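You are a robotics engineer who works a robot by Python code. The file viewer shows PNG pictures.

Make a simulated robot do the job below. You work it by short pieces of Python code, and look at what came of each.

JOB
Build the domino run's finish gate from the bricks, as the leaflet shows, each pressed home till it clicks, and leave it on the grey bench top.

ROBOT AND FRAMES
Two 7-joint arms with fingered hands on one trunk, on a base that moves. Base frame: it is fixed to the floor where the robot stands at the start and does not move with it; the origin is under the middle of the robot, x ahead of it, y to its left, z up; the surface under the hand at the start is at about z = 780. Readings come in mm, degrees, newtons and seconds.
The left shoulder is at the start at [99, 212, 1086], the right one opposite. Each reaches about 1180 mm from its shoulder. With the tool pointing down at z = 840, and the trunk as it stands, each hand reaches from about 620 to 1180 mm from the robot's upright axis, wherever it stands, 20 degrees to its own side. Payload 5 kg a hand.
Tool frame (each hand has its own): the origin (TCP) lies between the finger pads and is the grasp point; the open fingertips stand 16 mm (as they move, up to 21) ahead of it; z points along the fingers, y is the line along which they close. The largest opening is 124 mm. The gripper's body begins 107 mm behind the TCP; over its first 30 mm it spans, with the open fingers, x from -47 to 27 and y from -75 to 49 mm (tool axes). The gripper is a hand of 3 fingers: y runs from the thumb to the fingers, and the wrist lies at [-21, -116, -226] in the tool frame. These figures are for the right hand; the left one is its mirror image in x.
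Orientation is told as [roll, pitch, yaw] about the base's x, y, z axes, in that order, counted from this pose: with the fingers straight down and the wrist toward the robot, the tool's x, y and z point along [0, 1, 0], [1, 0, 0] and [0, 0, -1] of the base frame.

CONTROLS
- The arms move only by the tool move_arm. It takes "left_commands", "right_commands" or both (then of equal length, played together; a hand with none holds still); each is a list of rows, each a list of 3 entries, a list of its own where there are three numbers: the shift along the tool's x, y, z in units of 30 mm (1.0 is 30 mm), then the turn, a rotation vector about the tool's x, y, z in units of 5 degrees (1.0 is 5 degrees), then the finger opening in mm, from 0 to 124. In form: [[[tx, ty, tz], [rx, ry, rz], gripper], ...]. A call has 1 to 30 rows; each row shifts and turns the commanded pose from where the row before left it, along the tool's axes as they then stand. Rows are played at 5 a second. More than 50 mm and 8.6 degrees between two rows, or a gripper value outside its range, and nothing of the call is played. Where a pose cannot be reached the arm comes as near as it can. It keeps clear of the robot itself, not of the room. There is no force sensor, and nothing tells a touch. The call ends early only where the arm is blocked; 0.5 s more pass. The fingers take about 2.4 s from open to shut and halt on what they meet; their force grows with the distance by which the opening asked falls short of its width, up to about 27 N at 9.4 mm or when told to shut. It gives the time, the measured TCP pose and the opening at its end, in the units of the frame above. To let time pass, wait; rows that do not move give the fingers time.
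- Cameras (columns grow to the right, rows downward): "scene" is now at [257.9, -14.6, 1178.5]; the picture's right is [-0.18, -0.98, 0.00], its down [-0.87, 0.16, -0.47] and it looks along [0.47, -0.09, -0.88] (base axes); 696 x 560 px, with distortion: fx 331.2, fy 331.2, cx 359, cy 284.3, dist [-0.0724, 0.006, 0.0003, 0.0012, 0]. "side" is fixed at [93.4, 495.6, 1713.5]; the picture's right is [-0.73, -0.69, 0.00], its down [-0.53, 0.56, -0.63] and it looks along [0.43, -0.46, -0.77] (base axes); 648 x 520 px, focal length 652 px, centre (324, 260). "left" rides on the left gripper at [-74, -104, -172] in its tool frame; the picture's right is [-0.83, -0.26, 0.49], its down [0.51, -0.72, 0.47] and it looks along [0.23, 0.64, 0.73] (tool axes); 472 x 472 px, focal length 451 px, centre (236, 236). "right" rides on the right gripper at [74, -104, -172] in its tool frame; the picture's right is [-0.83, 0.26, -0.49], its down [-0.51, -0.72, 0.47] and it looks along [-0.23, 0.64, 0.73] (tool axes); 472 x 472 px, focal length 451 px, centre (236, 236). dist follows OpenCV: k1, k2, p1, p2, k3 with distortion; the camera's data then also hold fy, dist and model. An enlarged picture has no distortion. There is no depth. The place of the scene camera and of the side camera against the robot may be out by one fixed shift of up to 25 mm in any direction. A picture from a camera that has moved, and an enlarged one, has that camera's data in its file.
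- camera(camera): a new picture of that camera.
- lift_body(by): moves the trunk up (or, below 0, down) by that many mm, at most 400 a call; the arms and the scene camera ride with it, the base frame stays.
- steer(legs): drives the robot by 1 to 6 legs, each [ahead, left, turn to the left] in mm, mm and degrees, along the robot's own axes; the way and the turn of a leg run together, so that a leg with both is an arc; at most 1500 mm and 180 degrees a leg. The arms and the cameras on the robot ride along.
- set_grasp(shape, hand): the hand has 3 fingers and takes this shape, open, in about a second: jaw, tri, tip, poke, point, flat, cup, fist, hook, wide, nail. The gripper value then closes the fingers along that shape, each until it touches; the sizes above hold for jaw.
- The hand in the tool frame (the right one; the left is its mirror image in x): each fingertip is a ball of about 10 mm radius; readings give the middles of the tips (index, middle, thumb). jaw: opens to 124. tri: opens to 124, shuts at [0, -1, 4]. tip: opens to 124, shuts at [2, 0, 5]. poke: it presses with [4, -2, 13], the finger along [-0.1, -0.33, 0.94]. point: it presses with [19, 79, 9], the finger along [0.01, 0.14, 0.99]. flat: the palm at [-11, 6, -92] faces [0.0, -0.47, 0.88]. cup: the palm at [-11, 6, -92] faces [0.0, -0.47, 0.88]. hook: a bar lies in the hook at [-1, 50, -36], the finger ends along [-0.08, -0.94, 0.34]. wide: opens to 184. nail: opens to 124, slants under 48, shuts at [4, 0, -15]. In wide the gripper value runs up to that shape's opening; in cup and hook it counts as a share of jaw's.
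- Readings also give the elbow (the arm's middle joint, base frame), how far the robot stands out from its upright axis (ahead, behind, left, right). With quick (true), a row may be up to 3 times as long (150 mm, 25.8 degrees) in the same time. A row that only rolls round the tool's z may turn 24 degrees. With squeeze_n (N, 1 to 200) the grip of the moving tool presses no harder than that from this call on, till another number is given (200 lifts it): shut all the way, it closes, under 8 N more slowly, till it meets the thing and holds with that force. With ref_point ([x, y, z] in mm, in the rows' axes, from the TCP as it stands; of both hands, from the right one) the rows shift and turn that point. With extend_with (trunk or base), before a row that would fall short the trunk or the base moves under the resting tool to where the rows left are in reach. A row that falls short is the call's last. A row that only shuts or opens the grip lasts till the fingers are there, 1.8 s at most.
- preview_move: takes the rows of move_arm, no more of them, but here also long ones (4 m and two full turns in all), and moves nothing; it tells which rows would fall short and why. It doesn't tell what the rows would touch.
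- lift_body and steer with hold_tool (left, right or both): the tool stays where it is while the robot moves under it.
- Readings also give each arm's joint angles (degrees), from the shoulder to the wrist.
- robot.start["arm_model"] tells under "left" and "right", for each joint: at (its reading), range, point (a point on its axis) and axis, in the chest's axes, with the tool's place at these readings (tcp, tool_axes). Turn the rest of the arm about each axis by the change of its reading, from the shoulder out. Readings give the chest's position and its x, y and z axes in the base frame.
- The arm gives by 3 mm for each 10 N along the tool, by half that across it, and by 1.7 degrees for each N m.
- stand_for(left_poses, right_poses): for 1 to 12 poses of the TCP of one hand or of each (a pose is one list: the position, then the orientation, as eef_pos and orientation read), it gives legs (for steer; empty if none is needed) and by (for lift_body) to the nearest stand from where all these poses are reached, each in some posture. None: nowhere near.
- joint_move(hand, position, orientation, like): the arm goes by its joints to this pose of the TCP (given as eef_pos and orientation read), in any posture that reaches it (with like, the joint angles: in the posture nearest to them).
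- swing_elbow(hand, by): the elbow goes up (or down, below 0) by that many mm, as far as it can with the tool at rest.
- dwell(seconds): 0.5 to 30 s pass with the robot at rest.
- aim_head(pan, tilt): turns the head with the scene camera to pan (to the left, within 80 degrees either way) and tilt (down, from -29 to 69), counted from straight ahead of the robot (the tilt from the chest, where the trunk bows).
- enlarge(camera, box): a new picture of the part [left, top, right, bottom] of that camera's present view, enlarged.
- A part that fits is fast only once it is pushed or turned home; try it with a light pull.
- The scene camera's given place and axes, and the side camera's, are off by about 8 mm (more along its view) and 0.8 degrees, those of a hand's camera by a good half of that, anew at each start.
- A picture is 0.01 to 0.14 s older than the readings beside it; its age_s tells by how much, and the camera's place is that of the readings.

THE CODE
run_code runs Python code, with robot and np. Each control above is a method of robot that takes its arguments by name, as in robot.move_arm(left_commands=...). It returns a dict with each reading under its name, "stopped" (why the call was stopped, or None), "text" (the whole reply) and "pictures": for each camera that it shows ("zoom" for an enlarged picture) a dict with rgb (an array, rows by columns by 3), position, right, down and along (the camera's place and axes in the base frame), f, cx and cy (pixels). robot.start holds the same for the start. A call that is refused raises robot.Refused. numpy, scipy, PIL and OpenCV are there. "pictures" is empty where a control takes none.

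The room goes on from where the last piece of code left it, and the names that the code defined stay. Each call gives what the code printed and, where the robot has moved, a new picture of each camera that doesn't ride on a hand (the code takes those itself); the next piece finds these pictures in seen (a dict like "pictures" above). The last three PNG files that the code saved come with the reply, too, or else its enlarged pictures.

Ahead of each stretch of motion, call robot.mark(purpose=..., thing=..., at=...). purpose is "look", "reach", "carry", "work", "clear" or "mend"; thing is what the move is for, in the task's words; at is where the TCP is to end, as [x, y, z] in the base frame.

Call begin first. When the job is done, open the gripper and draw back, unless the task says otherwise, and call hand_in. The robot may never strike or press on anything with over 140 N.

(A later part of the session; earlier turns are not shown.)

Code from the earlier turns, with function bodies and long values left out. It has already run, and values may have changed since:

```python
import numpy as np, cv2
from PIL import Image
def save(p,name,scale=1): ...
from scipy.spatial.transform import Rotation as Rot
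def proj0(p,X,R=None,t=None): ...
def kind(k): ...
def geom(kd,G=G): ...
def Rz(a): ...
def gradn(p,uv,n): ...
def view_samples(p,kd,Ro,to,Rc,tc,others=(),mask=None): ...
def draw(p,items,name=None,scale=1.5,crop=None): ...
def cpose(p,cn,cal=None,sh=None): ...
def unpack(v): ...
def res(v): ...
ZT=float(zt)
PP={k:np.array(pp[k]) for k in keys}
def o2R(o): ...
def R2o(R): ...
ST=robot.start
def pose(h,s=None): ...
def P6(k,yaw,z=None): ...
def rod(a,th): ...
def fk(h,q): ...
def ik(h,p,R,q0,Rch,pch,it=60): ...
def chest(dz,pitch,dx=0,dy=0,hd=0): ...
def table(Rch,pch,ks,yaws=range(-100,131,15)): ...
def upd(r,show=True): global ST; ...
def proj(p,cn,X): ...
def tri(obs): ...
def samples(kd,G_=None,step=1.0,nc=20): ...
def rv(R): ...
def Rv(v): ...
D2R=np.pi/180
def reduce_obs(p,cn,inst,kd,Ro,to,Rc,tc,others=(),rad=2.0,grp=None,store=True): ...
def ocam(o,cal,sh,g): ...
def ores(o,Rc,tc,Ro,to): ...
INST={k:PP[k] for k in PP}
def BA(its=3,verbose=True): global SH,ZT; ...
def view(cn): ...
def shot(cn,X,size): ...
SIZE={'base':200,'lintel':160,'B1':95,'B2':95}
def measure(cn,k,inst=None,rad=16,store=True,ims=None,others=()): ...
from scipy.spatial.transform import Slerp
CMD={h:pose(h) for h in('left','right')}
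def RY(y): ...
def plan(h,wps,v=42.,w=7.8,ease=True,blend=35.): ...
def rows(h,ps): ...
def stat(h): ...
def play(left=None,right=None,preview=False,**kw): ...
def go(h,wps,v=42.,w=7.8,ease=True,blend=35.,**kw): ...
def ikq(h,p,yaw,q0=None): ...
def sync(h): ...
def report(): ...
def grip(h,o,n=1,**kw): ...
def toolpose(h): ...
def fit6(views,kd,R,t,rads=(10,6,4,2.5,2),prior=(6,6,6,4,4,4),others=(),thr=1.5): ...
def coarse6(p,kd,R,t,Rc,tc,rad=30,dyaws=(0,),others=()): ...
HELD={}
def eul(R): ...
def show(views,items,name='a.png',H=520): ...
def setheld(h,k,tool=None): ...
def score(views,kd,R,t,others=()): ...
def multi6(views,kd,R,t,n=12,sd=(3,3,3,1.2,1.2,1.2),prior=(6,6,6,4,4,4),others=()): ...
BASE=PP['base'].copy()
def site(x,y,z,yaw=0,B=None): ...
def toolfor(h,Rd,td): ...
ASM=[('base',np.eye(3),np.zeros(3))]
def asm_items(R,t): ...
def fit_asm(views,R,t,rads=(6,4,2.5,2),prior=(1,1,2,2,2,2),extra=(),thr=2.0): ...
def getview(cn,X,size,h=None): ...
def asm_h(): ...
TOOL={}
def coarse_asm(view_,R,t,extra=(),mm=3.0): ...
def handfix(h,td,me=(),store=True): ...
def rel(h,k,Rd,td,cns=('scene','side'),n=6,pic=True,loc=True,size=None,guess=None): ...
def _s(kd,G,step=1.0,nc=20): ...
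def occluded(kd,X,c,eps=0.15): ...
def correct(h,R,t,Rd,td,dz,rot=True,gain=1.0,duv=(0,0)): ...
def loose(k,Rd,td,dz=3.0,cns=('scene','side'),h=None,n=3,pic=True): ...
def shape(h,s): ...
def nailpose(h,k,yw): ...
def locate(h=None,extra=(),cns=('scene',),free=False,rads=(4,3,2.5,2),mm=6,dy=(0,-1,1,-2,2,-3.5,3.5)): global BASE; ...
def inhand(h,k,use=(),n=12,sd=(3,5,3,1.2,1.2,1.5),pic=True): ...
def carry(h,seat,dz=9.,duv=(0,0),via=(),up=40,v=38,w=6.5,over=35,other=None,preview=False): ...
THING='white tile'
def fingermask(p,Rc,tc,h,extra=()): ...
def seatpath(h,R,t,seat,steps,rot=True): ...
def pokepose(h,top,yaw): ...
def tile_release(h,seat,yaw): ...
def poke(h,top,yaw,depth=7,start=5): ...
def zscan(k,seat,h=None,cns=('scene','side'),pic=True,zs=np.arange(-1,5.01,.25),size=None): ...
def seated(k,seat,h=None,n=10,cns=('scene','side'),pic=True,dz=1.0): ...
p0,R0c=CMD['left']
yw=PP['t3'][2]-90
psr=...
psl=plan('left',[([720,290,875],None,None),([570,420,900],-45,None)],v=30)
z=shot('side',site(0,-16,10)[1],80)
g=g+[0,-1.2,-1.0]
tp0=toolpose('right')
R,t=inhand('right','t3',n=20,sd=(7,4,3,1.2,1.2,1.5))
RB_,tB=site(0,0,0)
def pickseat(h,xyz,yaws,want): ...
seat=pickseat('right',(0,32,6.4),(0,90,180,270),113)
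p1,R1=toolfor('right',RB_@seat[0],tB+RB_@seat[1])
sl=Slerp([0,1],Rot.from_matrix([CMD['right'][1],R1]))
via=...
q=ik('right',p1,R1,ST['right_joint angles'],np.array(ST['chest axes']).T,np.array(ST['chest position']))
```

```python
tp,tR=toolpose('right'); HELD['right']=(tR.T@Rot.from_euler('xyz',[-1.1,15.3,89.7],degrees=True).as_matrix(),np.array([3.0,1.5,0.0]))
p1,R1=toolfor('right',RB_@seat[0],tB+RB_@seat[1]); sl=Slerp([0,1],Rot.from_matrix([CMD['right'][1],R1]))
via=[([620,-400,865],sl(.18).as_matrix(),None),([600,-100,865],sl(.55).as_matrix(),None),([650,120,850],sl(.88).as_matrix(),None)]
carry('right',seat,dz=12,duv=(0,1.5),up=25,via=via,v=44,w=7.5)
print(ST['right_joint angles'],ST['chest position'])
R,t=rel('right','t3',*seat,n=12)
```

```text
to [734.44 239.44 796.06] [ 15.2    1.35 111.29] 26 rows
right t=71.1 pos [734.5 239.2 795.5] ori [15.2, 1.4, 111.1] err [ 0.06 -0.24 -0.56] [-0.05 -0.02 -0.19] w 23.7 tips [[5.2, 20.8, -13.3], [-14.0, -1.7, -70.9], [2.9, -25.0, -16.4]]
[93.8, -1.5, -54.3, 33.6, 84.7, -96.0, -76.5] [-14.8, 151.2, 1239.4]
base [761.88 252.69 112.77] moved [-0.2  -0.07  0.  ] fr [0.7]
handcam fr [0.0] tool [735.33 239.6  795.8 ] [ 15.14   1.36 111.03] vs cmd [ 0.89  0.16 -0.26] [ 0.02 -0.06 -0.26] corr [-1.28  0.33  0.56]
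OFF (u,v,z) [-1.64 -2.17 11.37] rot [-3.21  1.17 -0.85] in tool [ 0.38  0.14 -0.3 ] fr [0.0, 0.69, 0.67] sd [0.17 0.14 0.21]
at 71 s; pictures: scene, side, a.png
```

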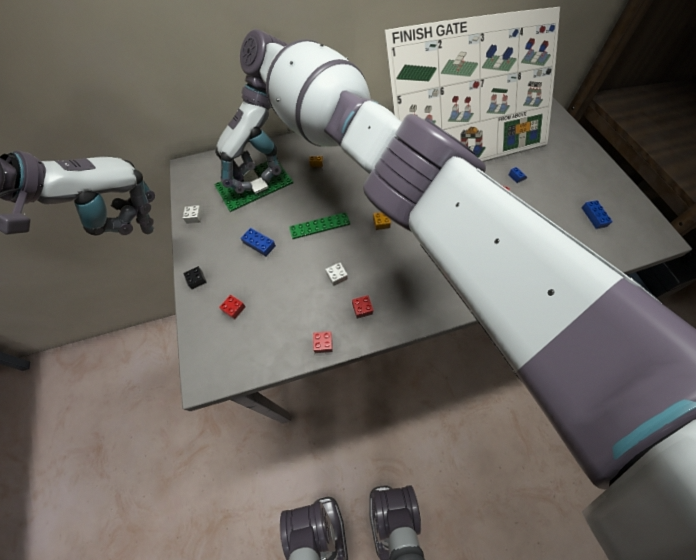

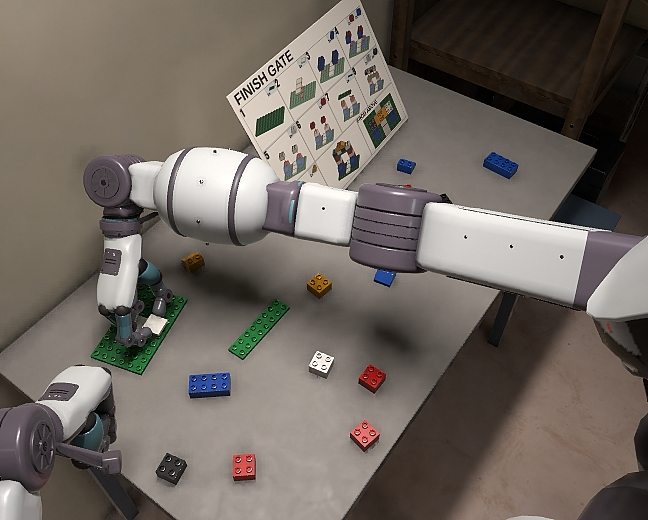

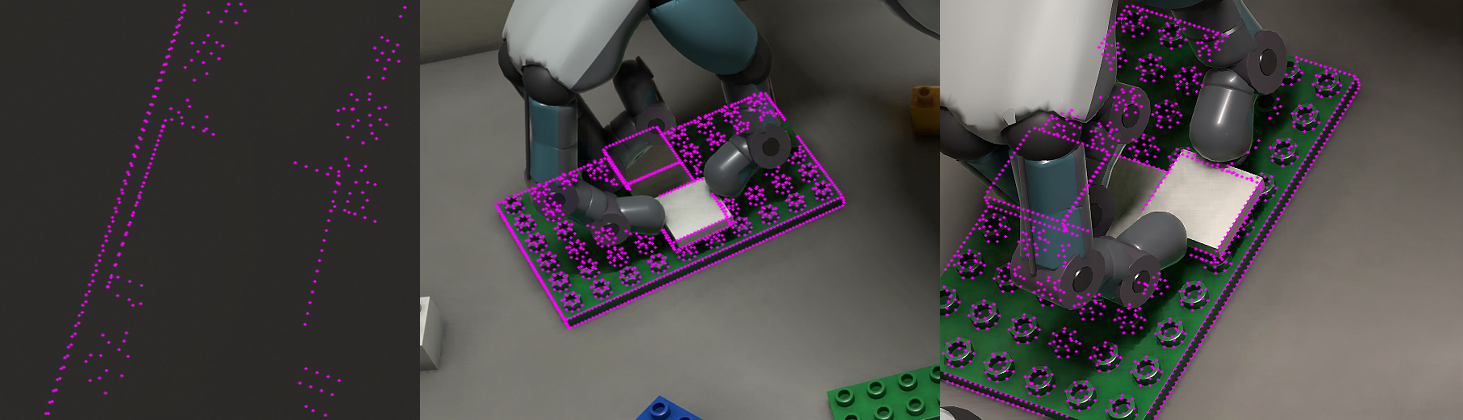

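```python
def rel2(h,k,Rd,td,cns=('scene','side'),n=16,pic=True,loc=True,size=None,sd=(3,3,1.5,1.2,1.2,1.2)):
    kd=kind(k); tp,tR=toolpose(h); R,t=(tR@HELD[h][0],tp+tR@HELD[h][1]); me=[(kd,R,t)]
    if loc: locate(h,me,cns=cns)
    RB_,tB=site(0,0,0); items=asm_items(RB_,tB); TOOL[h]=(tp,tR); c=t+[0,0,geom(kd)[3]/2]
    V=[getview(cn,c,size or SIZE.get(k,60),h) for cn in cns]
    R,t,info=multi6(V,kd,R,t,n=n,others=items,sd=sd)
    HELD[h]=(tR.T@R,tR.T@(t-tp)); e=RB_.T@(t-tB)-td; er=rv(RB_.T@R@Rd.T)/D2R
    print('OFF (u,v,z)',e,'rot',er,'in tool',HELD[h][1],'fr',info['fr'],'sd',info['sd'][3:])
    if pic:
        ims=[draw(p,[view_samples(p,kd,R,t,Rc,tc,items)[1][::2]],scale=2,crop=500) for p,Rc,tc in V]; Image.fromarray(np.hstack(ims)).save('a.png')
    return R,t
R,t=rel2('right','t3',*seat,n=30); save(view('right'),'b.png')
```

```text
base [761.93 252.59 112.78] moved [ 0.04 -0.1   0.01] fr [0.65, 0.75]
OFF (u,v,z) [-3.96 -2.22 11.24] rot [-3.1   0.12 -0.29] in tool [ 1.4  -1.54 -0.43] fr [0.82, 0.99] sd [0.15 0.09 0.18]
at 71 s; pictures: a.png, b.png
```

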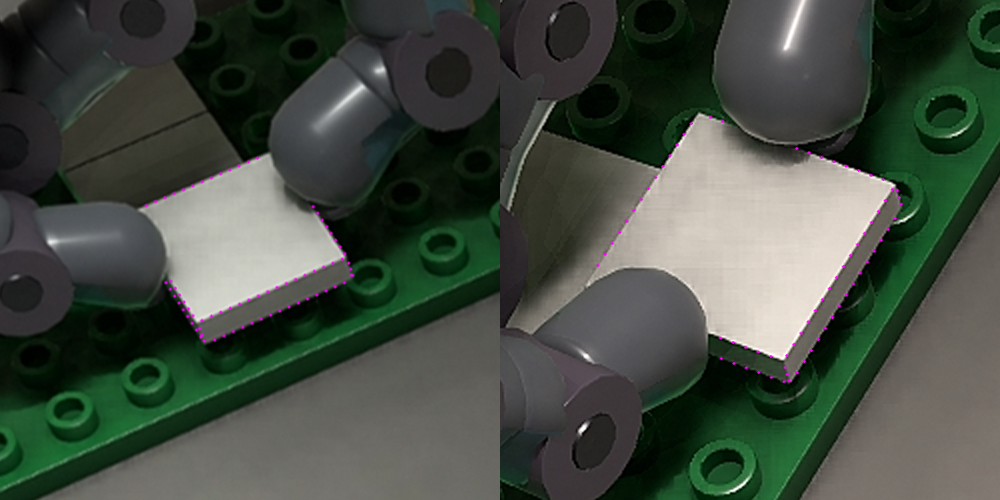

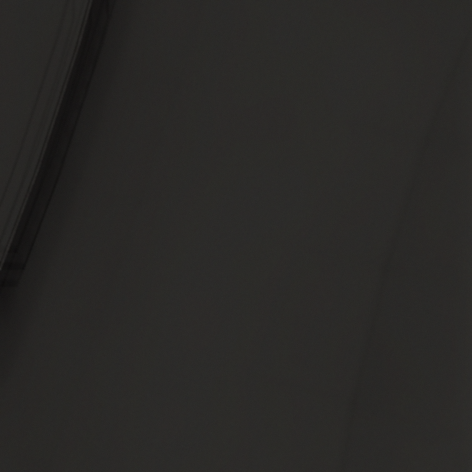

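```python
play(right=seatpath('right',R,t,seat,[(-1.5,0,10.5),(0,0.8,9),(0,0.8,7.4),(0,0.8,7.2)],rot='yaw'))
R,t=rel2('right','t3',*seat,n=10,sd=(2,2,1,.8,.8,.8))
```

```text
right t=72.0 pos [729.9 241.6 792.3] ori [15.2, 1.4, 111.5] err [-0.22 -0.33  0.29] [-0.05 -0.02 -0.08] w 23.7 tips [[5.2, 20.8, -13.3], [-14.0, -1.7, -70.9], [2.9, -25.0, -16.4]]
base [761.94 252.61 112.79] moved [0.01 0.02 0.01] fr [0.61, 0.71]
OFF (u,v,z) [-0.5   1.06  7.82] rot [-3.01  0.03  0.29] in tool [ 0.44 -0.51 -0.96] fr [0.9, 0.98] sd [0.15 0.09 0.18]
at 72 s; pictures: scene, side, a.png
```

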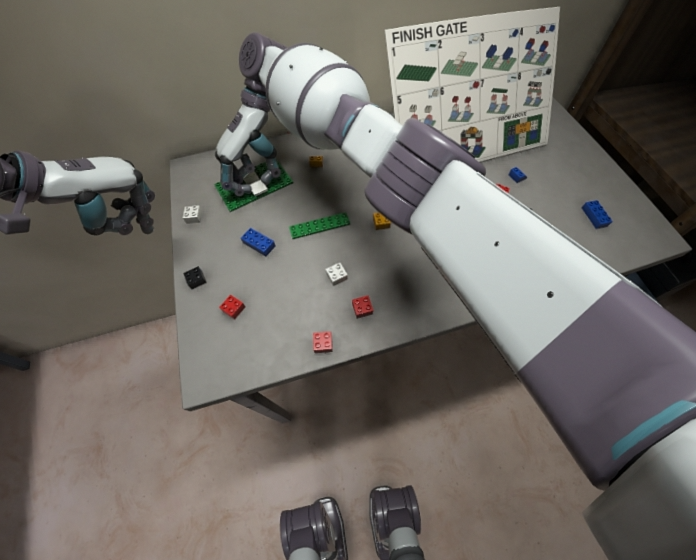

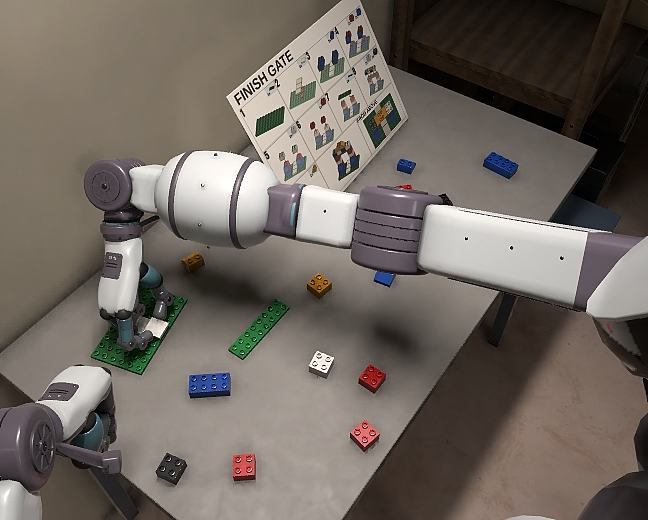

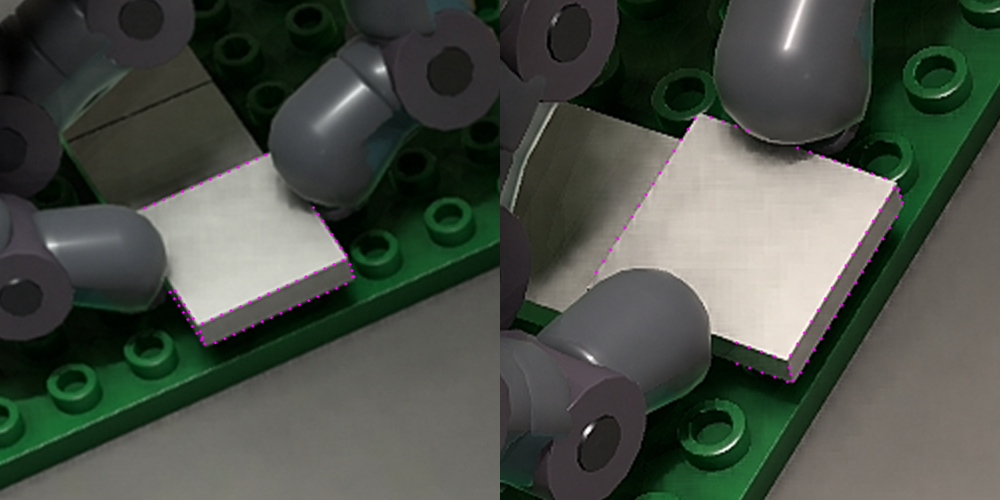

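```python
play(right=seatpath('right',R,t,seat,[(-.1,.7,6.2),(-.1,.4,5),(-.1,.2,3.6),(-.1,.2,2.4)],rot='yaw'))
R,t=rel2('right','t3',*seat,n=10,sd=(2,2,1,.8,.8,.8))
```

```text
right t=73.0 pos [731.2 242.5 787. ] ori [15.2, 1.4, 111.4] err [ 0.44 -0.13  0.4 ] [-0.05 -0.02  0.12] w 23.7 tips [[5.2, 20.8, -13.3], [-14.0, -1.7, -70.9], [2.9, -25.0, -16.4]]
base [761.79 252.4  112.9 ] moved [-0.15 -0.22  0.11] fr [0.55, 0.7]
OFF (u,v,z) [0.18 0.4  3.84] rot [0.42 0.14 0.09] in tool [ 1.8  -0.39 -1.77] fr [0.91, 0.97] sd [0.15 0.09 0.18]
at 73 s; pictures: scene, side, a.png
```

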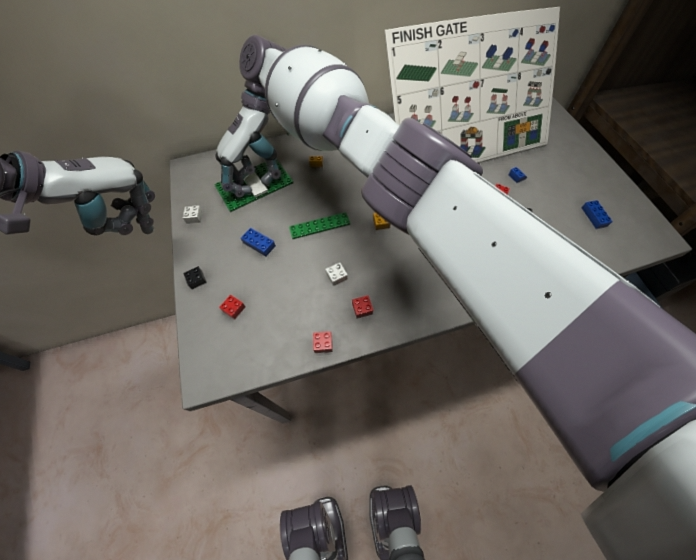

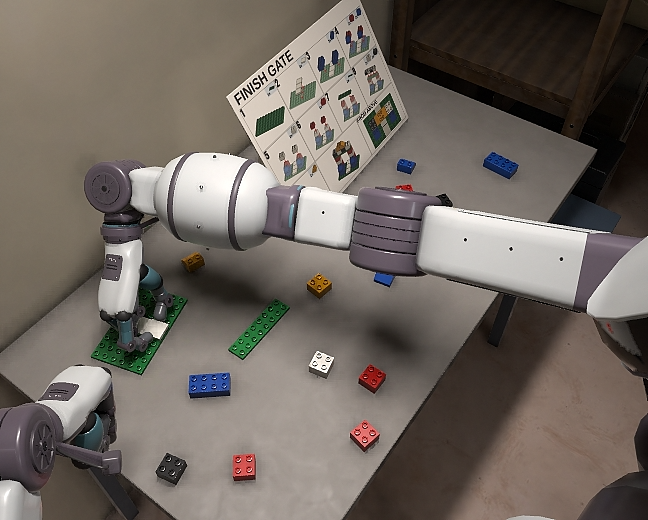

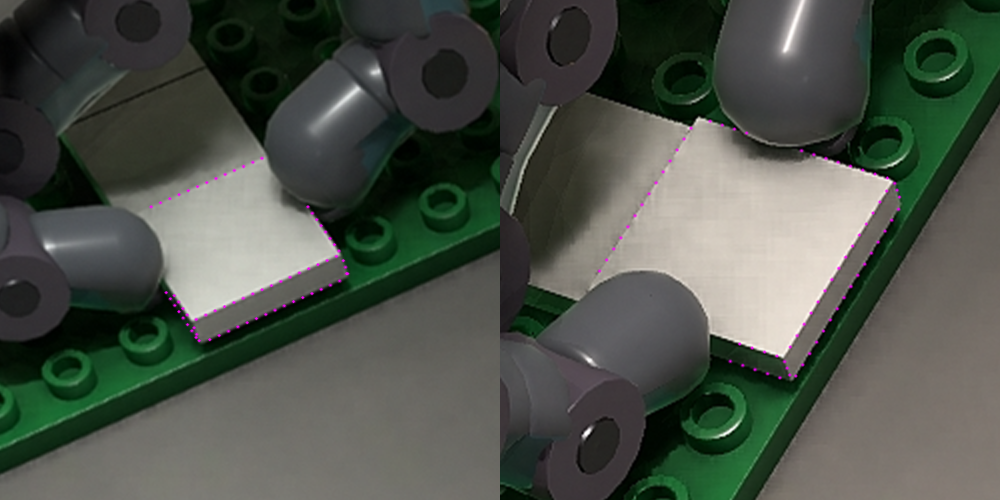

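```python
def pokepose(h,top,yaw):
    tip=np.array(ST[h+'_fingertips'][0]) if ST[h+'_shape']=='poke' else np.array([-4 if h=='left' else 4,0,3.5])
    return top-RY(yaw)@(tip+[0,2.5,11.8])
top=site(0,32,12.8)[1]; pp=pokepose('right',top,70)
robot.mark(purpose='work',thing=THING,at=pp.round(1).tolist())
grip('right',40)
go('right',[(CMD['right'][0]+[0,0,14],None,None),(pp+[0,0,22],70,None)],v=14,w=7.5,blend=6)
shape('right','poke'); stat('right')
e,er=seated('t3',seat,'right')
```

```text
right t=74.7 pos [731.3 242.5 786.6] ori [15.2, 1.4, 111.5] err [ 0.54 -0.13  0.  ] [-0.05 -0.02  0.22] w 38.9 tips [[3.9, 30.0, -14.5], [-13.2, -3.9, -56.6], [3.2, -30.1, -15.9]]
right t=77.0 pos [734.4 236.1 829.1] ori [-0.1, 0.1, 69.9] err [-0.81 -0.13  0.59] [-0.13 -0.06 -0.1 ] w 38.9 tips [[3.9, 30.0, -14.5], [-13.2, -3.9, -56.6], [3.2, -30.1, -15.9]]
right t=78.6 pos [734.4 235.7 829.4] ori [0.0, 0.0, 70.1] err [-0.81 -0.53  0.89] [ 0.  -0.   0.1] w 0.0 tips [[3.0, 8.6, 5.8], [-13.2, -3.8, -51.3], [14.0, 1.2, -46.9]]
base [762.18 252.57 112.89] moved [ 0.4   0.17 -0.01] fr [0.76]
handcam fr [0.63] tool [736.59 232.31 828.62] [-0.05 -0.02 70.1 ] vs cmd [ 1.38 -3.92  0.11] [ 0.   -0.06  0.1 ] corr [-1.   -2.2   0.59]
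SEAT t3 off [-0.05  0.17  3.52] rot [0.01 0.3  0.18] fr [0.79, 0.94, 0.62]
at 79 s; pictures: scene, side, a.png
```

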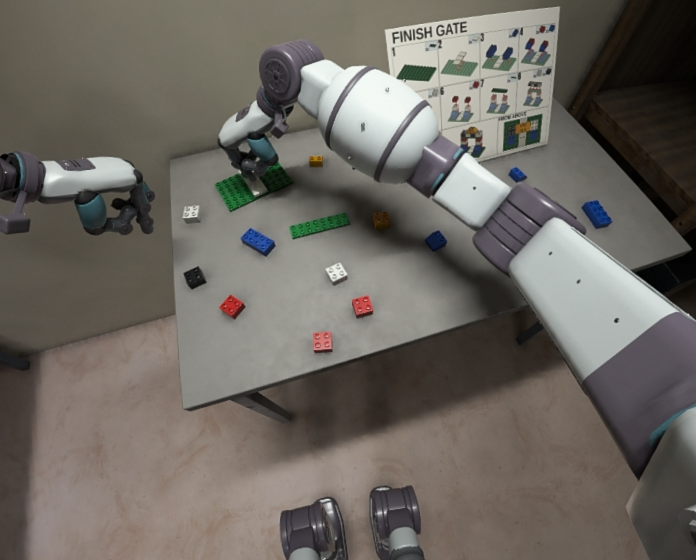

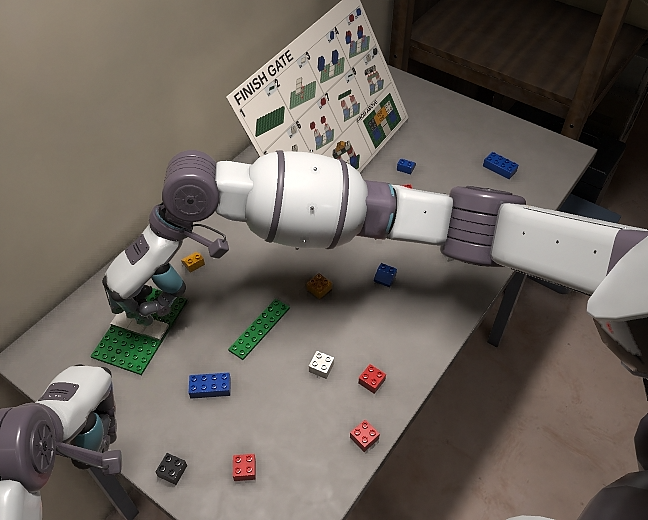

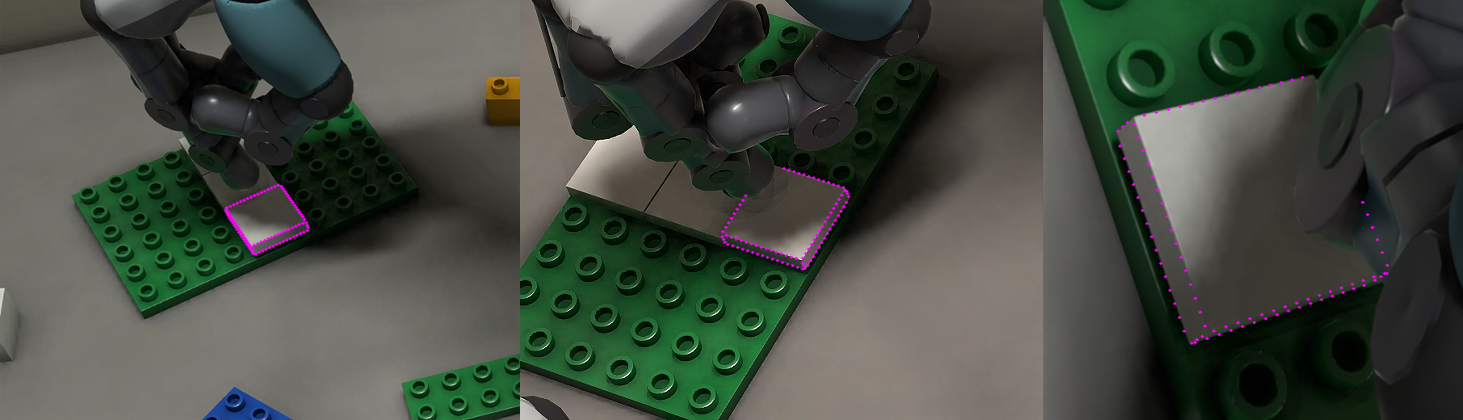

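```python
def addbase(h=None,extra=()):
    RB_,tB=site(0,0,0); inst='base@%.0f'%ST['time_s']; INST[inst]=BASE.copy(); oth=asm_items(RB_,tB)[1:]+list(extra)
    for cn in('scene','side'):
        p,Rc,tc=getview(cn,tB+[0,0,5],200,h); reduce_obs(p,cn,inst,kind('base'),RB_,tB,Rc,tc,others=oth)
    if h:
        dR,dt,w=handfix(h,np.array([0,0,6.]),extra); p,Rc,tc=w
        reduce_obs(p,h,inst,kind('base'),RB_,tB,dR@Rc,dR@tc+dt,others=oth)
    return inst
Rt,tt=site(0,32,9.8)
inst=addbase('right',[(kind('t3'),Rt,tt)]); BA(); BASE=INST[inst].copy(); print(BASE)
handfix('right',seat[1],[(kind('t3'),Rt,tt)])
p,R=pose('right'); tip=p+R@np.array(ST['right_fingertips'][0]); tip2=TOOL['right'][0]+TOOL['right'][1]@np.array(ST['right_fingertips'][0]); print(tip,tip2)
an=np.linspace(0,2*np.pi,40); ims=[]
for cn in('scene','side'):
    z,Rc,tc=getview(cn,tip,60); ims.append(draw(z,[proj0(z,tip+10*(np.outer(np.cos(an),Rc[:,0])+np.outer(np.sin(an),Rc[:,1])),Rc,tc)],scale=2.5,crop=600))
Image.fromarray((np.hstack(ims)/255.)**.6*255 if False else (255*(np.hstack(ims)/255.)**.6).astype(np.uint8)).save('a.png')
```

```text
handcam fr [0.62] tool [736.57 232.27 828.61] [-0.05 -0.03 70.09] vs cmd [ 1.36 -3.96  0.1 ] [ 0.01 -0.05  0.09] corr [-1.02 -2.24  0.59]
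scene [-0.48  0.33 -0.24  6.16 -5.43 -4.98] [0.03 0.05 0.09 3.45 3.47 3.45]
side [-0.1  -0.1   0.26 -3.49  6.29  2.39] [0.03 0.06 0.08 3.47 3.46 3.45]
left [ 0.2  -0.22 -0.25  1.12  1.17  2.54] [0.1  0.1  0.09 1.22 1.27 1.49]
right [-0.13  0.17 -0.46 -1.82  3.58 -7.66] [0.1  0.09 0.1  1.21 1.33 1.5 ]
SH [ 13.65 -14.84  10.04] ZT 778.40 [1.85] chi med 1.0 bad []
[761.54 252.66 112.86]
handcam fr [0.63] tool [737.36 233.6  828.5 ] [-0.05  0.   70.13] vs cmd [ 2.15 -2.63 -0.01] [-0.02 -0.05  0.13] corr [-0.22 -0.91  0.47]
[734.51 244.81 823.6 ] [737.47 242.71 822.7 ]
at 79 s; pictures: a.png
```

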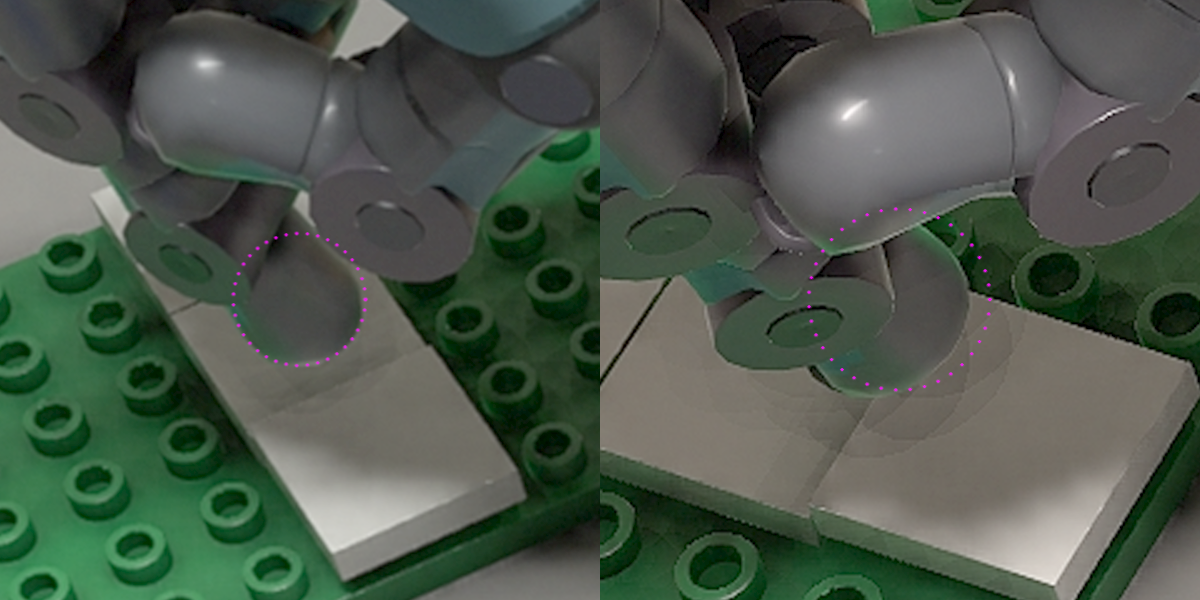

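```python
def pokepose(h,top,yaw):
    tip=np.array(ST[h+'_fingertips'][0]) if ST[h+'_shape']=='poke' else np.array([-4 if h=='left' else 4,0,3.5])
    return top-RY(yaw)@(tip+[0,1.5,11.8])
top=site(0,32,12.8)[1]+[-1,0,0]
poke('right',top,70,depth=9,start=6)
e,er=seated('t3',seat,'right')
```

```text
right t=80.8 pos [729.7 230.3 808.3] ori [-0.2, -0.4, 70.1] err [-0.72  0.59  8.5 ] [ 0.31 -0.32  0.1 ] w 0.0 tips [[5.1, -2.4, 3.5], [-12.8, -3.7, -55.7], [7.7, -5.0, -49.6]]
base [761.72 252.92 112.82] moved [ 0.18  0.25 -0.04] fr [0.69]
handcam fr [0.61] tool [732.51 228.05 807.76] [-0.09 -0.29 70.11] vs cmd [ 2.09 -1.66  7.96] [ 0.24 -0.19  0.11] corr [ 0.54 -1.13  1.71]
SEAT t3 off [-0.03  0.12  2.19] rot [-6.87  0.89 -0.09] fr [0.47, 0.91, 0.48]
at 81 s; pictures: scene, side, a.png
```

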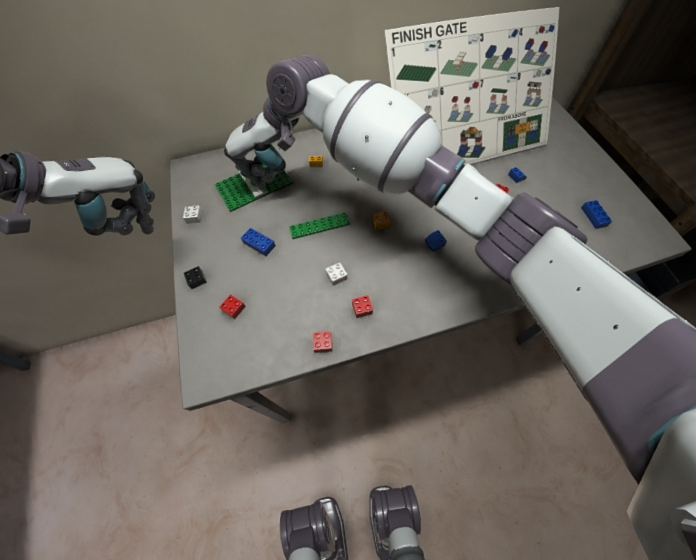

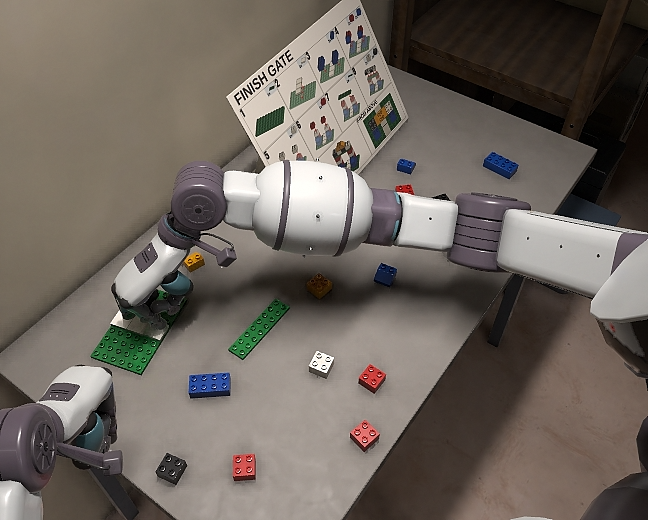

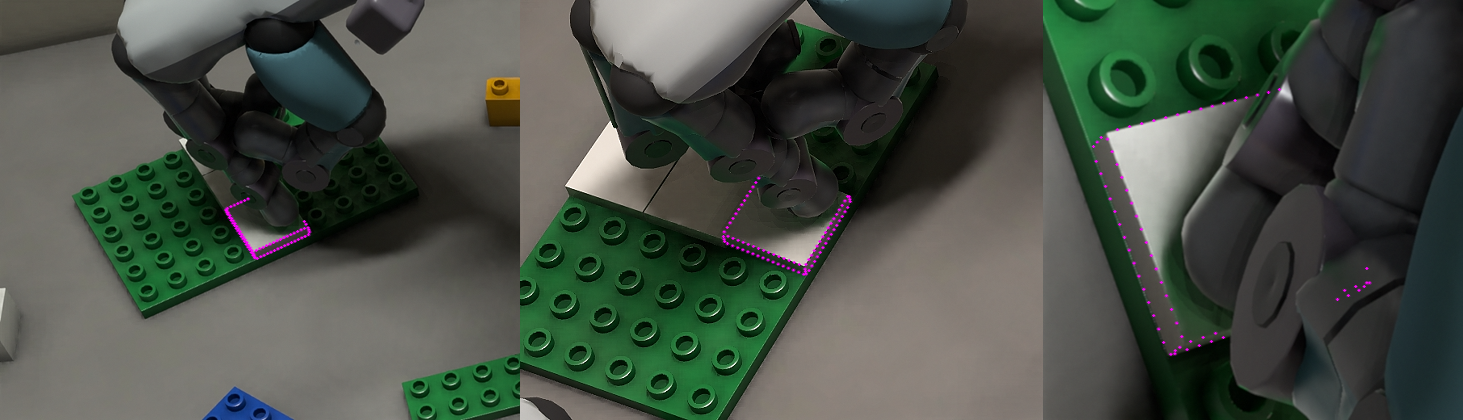

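```python
RB_,tB=site(0,0,0); p0,R0c=CMD['right']; du=RB_@np.array([7.1,-13.7,0])
robot.mark(purpose='work',thing='white tile',at=(pose('right')[0]+du-[0,0,1.5]).round(1).tolist())
play(right=[(p0+[0,0,5],R0c,0),(p0+[0,0,10],R0c,0),(p0+[0,0,15]+du*.3,R0c,0),(p0+[0,0,15]+du,R0c,0)]+[(p0+du+[0,0,d],R0c,0) for d in(11,7,3,-1,-3,-3)])
e,er=seated('t3',seat,'right')
```

```text
right t=82.9 pos [741.8 242.5 806. ] ori [-0.2, -0.7, 70.0] err [1.5  0.93 9.2 ] [ 0.59 -0.43 -0.  ] w 0.0 tips [[5.0, 0.8, 3.7], [-12.8, -3.7, -55.7], [8.1, -3.8, -49.8]]
base [763.01 255.36 112.67] moved [ 1.29  2.44 -0.15] fr [0.72]
handcam fr [0.66] tool [743.42 241.07 807.08] [-0.23 -0.66 70.04] vs cmd [ 3.12 -0.5  10.28] [ 0.54 -0.45  0.04] corr [ 1.37 -0.91  0.14]
SEAT t3 off [-0.02  0.19  0.02] rot [ 0.21 -0.11  0.09] fr [0.81, 0.97, 0.74]
at 83 s; pictures: scene, side, a.png
```

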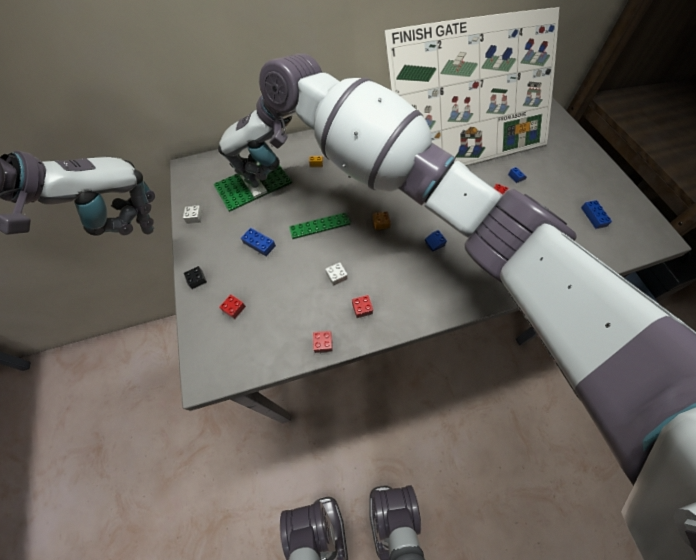

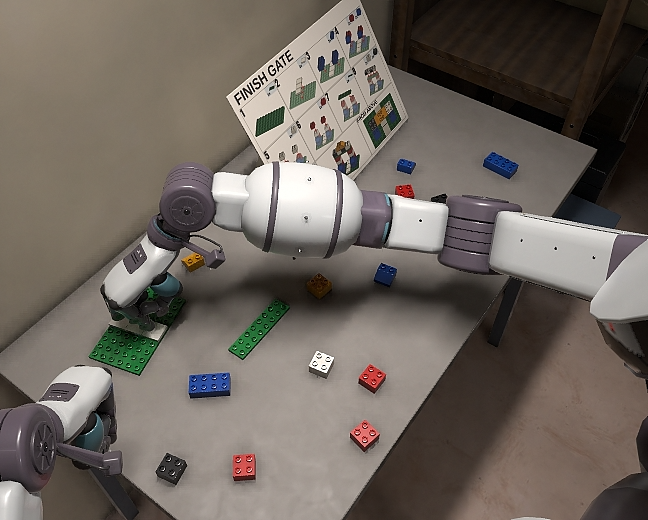

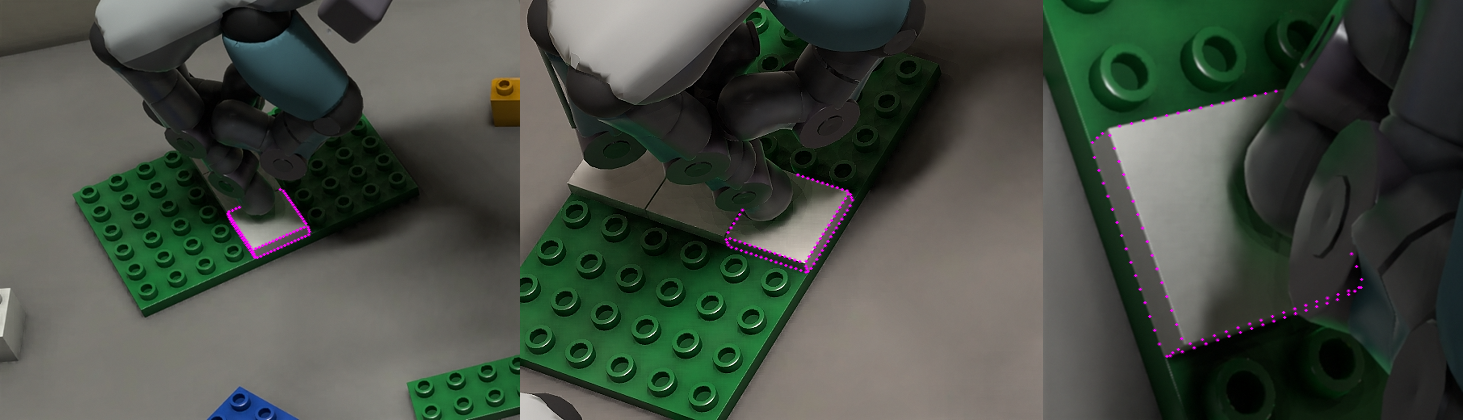

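```python
ASM.append(('t3',*seat))
robot.mark(purpose='clear',thing='white tile',at=[720,215,860])
p0,R0c=CMD['right']
play(right=[(p0+[0,0,d],R0c,0) for d in(5,10,15,26)]+[(p0+[-6,-8,50],R0c,0),(p0+[-20,-30,70],R0c,0)])
THING='blue 2x4 brick'
robot.mark(purpose='reach',thing=THING,at=[*PP['B1'][:2].round(1),800])
shape('right','jaw'); shape('left','jaw')
def grasppose(h,k,yw,hz=15.5,tipz=9.,xo=None,yo=0.):
    xo=(3.5 if h=='left' else -3.5) if xo is None else xo
    return np.r_[PP[k][:2],ZT+hz+tipz]-RY(yw)@np.array([xo,yo,0])
def approach(h,g,yw,op,via=(),stop=28,v=42,w=7.5):
    ps=plan(h,list(via)+[(g+[0,0,stop+45],yw,op),(g+[0,0,stop+14],yw,op)],v=v,w=w,blend=25)
    return ps+[(g+[0,0,stop+d],RY(yw),op) for d in(6,1.5,0)]
ywR=PP['B2'][2]; gR=grasppose('right','B2',ywR); ywL=PP['B1'][2]-90; gL=grasppose('left','B1',ywL)
psr=approach('right',gR,ywR,80,via=[([600,-20,900],45,100),([550,-330,900],15,80)],stop=24)
psl=approach('left',gL,ywL,46,v=24,stop=24); psl=[(CMD['left'][0],CMD['left'][1],o) for o in np.linspace(124,100,8)]*0+psl
psl=[(CMD['left'][0],CMD['left'][1],124)]*(len(psr)-len(psl))+psl
print(len(psr)); play(left=psl,right=psr)
measure('left','B1',rad=40); measure('right','B2',rad=40)
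seated('t3',seat,pic=False)
save(shot('side',site(0,0,10)[1],110),'b.png',1.2)
```

```text
right t=84.6 pos [720.1 210.7 867.6] ori [-0.2, -0.1, 70.1] err [-0.2  -0.87  0.8 ] [ 0.03 -0.22  0.1 ] w 0.0 tips [[4.1, 1.6, 3.5], [-12.8, -3.7, -55.7], [8.1, -3.8, -49.8]]
23
left t=92.2 pos [583.5 242.4 826.6] ori [-0.3, 0.3, -42.7] err [-0.62 -0.86 -0.3 ] [-0.02  0.42 -0.23] w 45.3 tips [[-7.9, 32.2, 5.1], [16.7, 33.1, 5.2], [0.5, -34.6, 4.0]]
right t=92.2 pos [ 534.4 -500.1  827.2] ori [0.0, -0.1, 3.1] err [-0.13 -0.1   0.3 ] [ 0.01 -0.1   0.25] w 81.9 tips [[7.3, 50.0, 5.2], [-15.4, 49.9, 4.5], [0.0, -50.5, 3.7]]
left B1 score 6.1 d [0.57 0.59 0.02] dz 0.3 e 0.47 fr 0.72
right B2 score 5.8 d [ 0.12 -1.14  0.09] dz -0.0 e 0.27 fr 0.79
base [762.93 255.39 112.7 ] moved [-0.09  0.03  0.03] fr [0.44]
SEAT t3 off [0.07 0.55 0.16] rot [ 0.63  2.68 -0.27] fr [0.12, 0.42]
at 92 s; pictures: scene, side, b.png
```

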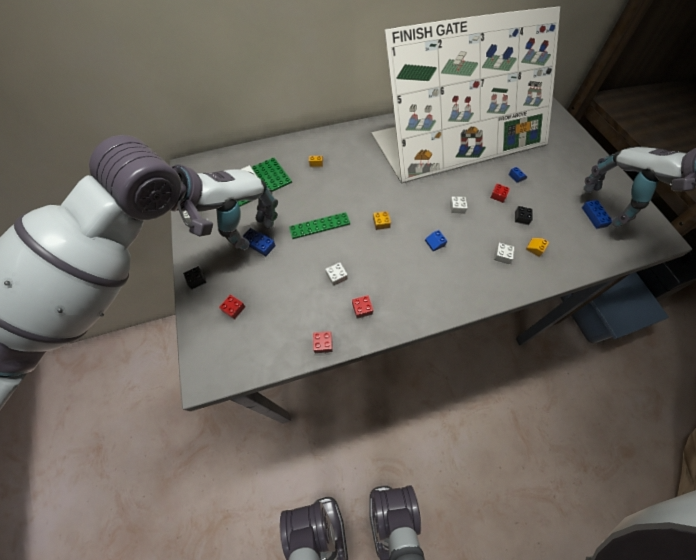

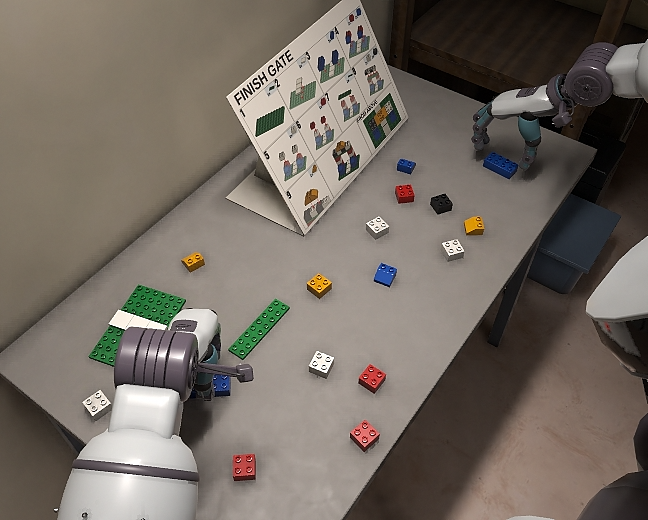

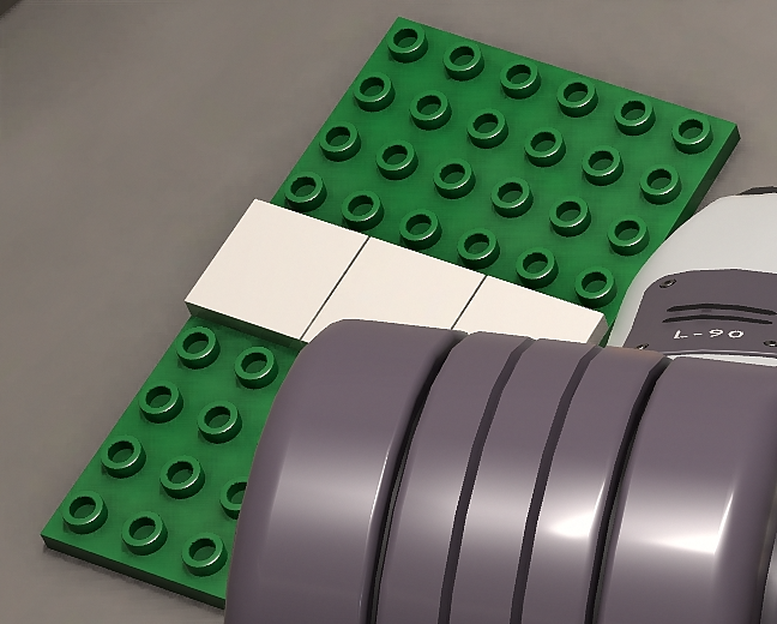

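```python
gR=grasppose('right','B2',ywR,tipz=4.8)+[0,-0.5,0]; gL=grasppose('left','B1',ywL,tipz=4.8)+[0.4,0.4,0]
play(left=[(gL+[0,0,d],RY(ywL),46) for d in(18,8,2,0)],right=[(gR+[0,0,d],RY(ywR),80) for d in(18,8,2,0)])
setheld('left','B1',CMD['left']); setheld('right','B2',CMD['right'])
play(left=[(gL,RY(ywL),0)],right=[(gR,RY(ywR),0)],squeeze_n=200)
print(HELD['left'][1],HELD['right'][1])
inhand('right','B2',n=4,sd=(1,1,1,1,1,1)); save(np.array(Image.open('a.png')),'b.png')
inhand('left','B1',n=4,sd=(1,1,1,1,1,1))
```

```text
left t=93.4 pos [584.8 242.9 799.8] ori [-0.3, 0.3, -42.7] err [ 0.28 -0.76  1.1 ] [-0.02  0.42 -0.23] w 45.3 tips [[-7.9, 32.2, 5.1], [16.7, 33.1, 5.2], [0.5, -34.6, 4.0]]
right t=93.4 pos [ 534.8 -500.3  799. ] ori [0.1, -0.1, 3.1] err [0.27 0.2  0.3 ] [ 0.11 -0.09  0.25] w 81.9 tips [[7.3, 50.0, 5.2], [-15.4, 49.9, 4.5], [0.0, -50.5, 3.7]]
left t=95.3 pos [584.6 242.8 799.4] ori [-0.3, 0.3, -42.7] err [ 0.08 -0.86  0.7 ] [-0.02  0.42 -0.23] w 25.8 tips [[-9.1, 21.3, 4.8], [15.3, 22.1, 5.1], [-0.4, -23.5, 3.4]]
right t=95.3 pos [ 534.7 -500.3  799.3] ori [0.0, -0.1, 3.1] err [0.17 0.2  0.6 ] [ 0.01 -0.1   0.25] w 54.1 tips [[8.7, 34.8, 4.7], [-15.1, 34.0, 4.8], [-0.4, -42.3, 4.5]]
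[ 2.93 -0.02 20.3 ] [-3.    0.02 20.3 ]
held B2 [ 533.31 -503.82  778.71] [0.78 0.11 2.51] in tool [-1.96 -1.69 19.85] {'sd': array([0.16, 0.25, 0.11, 0.31, 0.12, 0.39]), 'fr': [0.69], 's': array([4.2])}
held B1 [586.55 246.26 777.93] [ 0.46 -0.03 47.13] in tool [ 3.05  0.27 20.7 ] {'sd': array([0.2 , 0.22, 0.13, 0.22, 0.11, 0.38]), 'fr': [0.86], 's': array([5.28])}
at 95 s; pictures: scene, side, b.png, a.png
```

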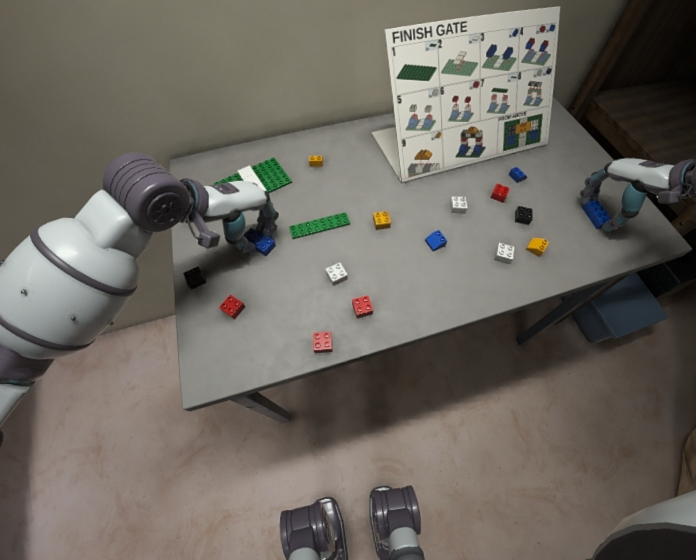

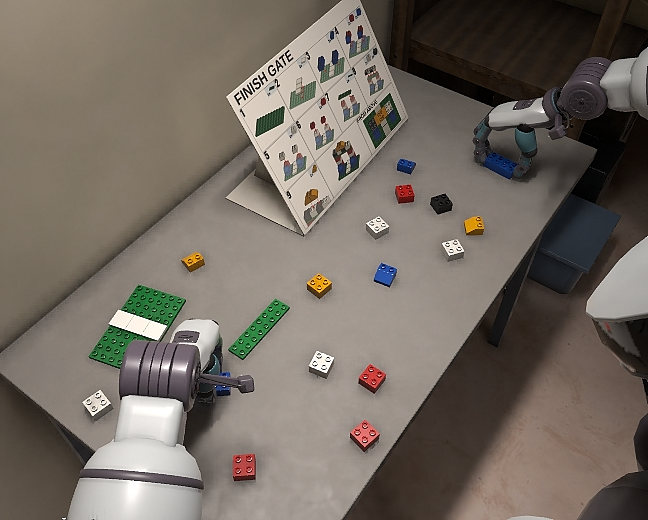

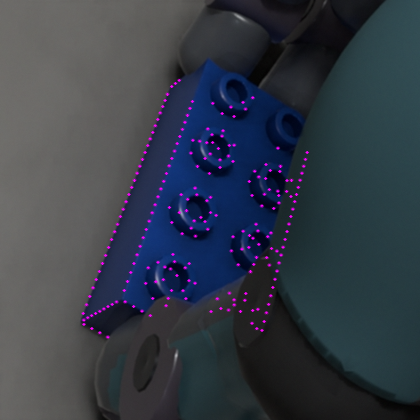

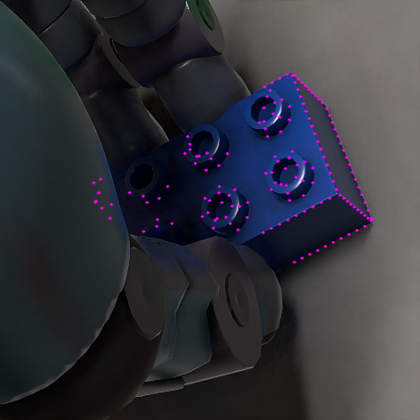

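```python
seat=pickseat('left',(48,0,6.4),(90,270),-67)
carry('left',seat,dz=8,up=40,over=25,v=34)
R,t=rel('left','B1',*seat,n=4)
```

```text
to [741.56 298.81 813.51] [ -0.28  -0.11 -67.11] 13 rows
left t=98.1 pos [741.2 296.4 814.9] ori [-0.4, 0.2, -67.3] err [-0.36 -2.41  1.39] [ 0.24  0.23 -0.19] w 25.1 tips [[-9.1, 21.3, 4.8], [15.3, 22.1, 5.1], [-0.4, -23.5, 3.4]]
base [763.02 255.39 112.71] moved [ 0.09 -0.    0.01] fr [0.87]
handcam fr [0.72] tool [741.5  298.23 813.58] [ -0.31   0.24 -67.28] vs cmd [-0.06 -0.58  0.06] [ 0.32  0.16 -0.17] corr [ 0.41 -0.49  0.11]
OFF (u,v,z) [-0.59  0.42  7.94] rot [-0.18 -0.25  0.15] in tool [ 3.    0.51 20.82] fr [0.87, 0.83, 0.72] sd [0.06 0.06 0.07]
at 98 s; pictures: scene, side, a.png
```

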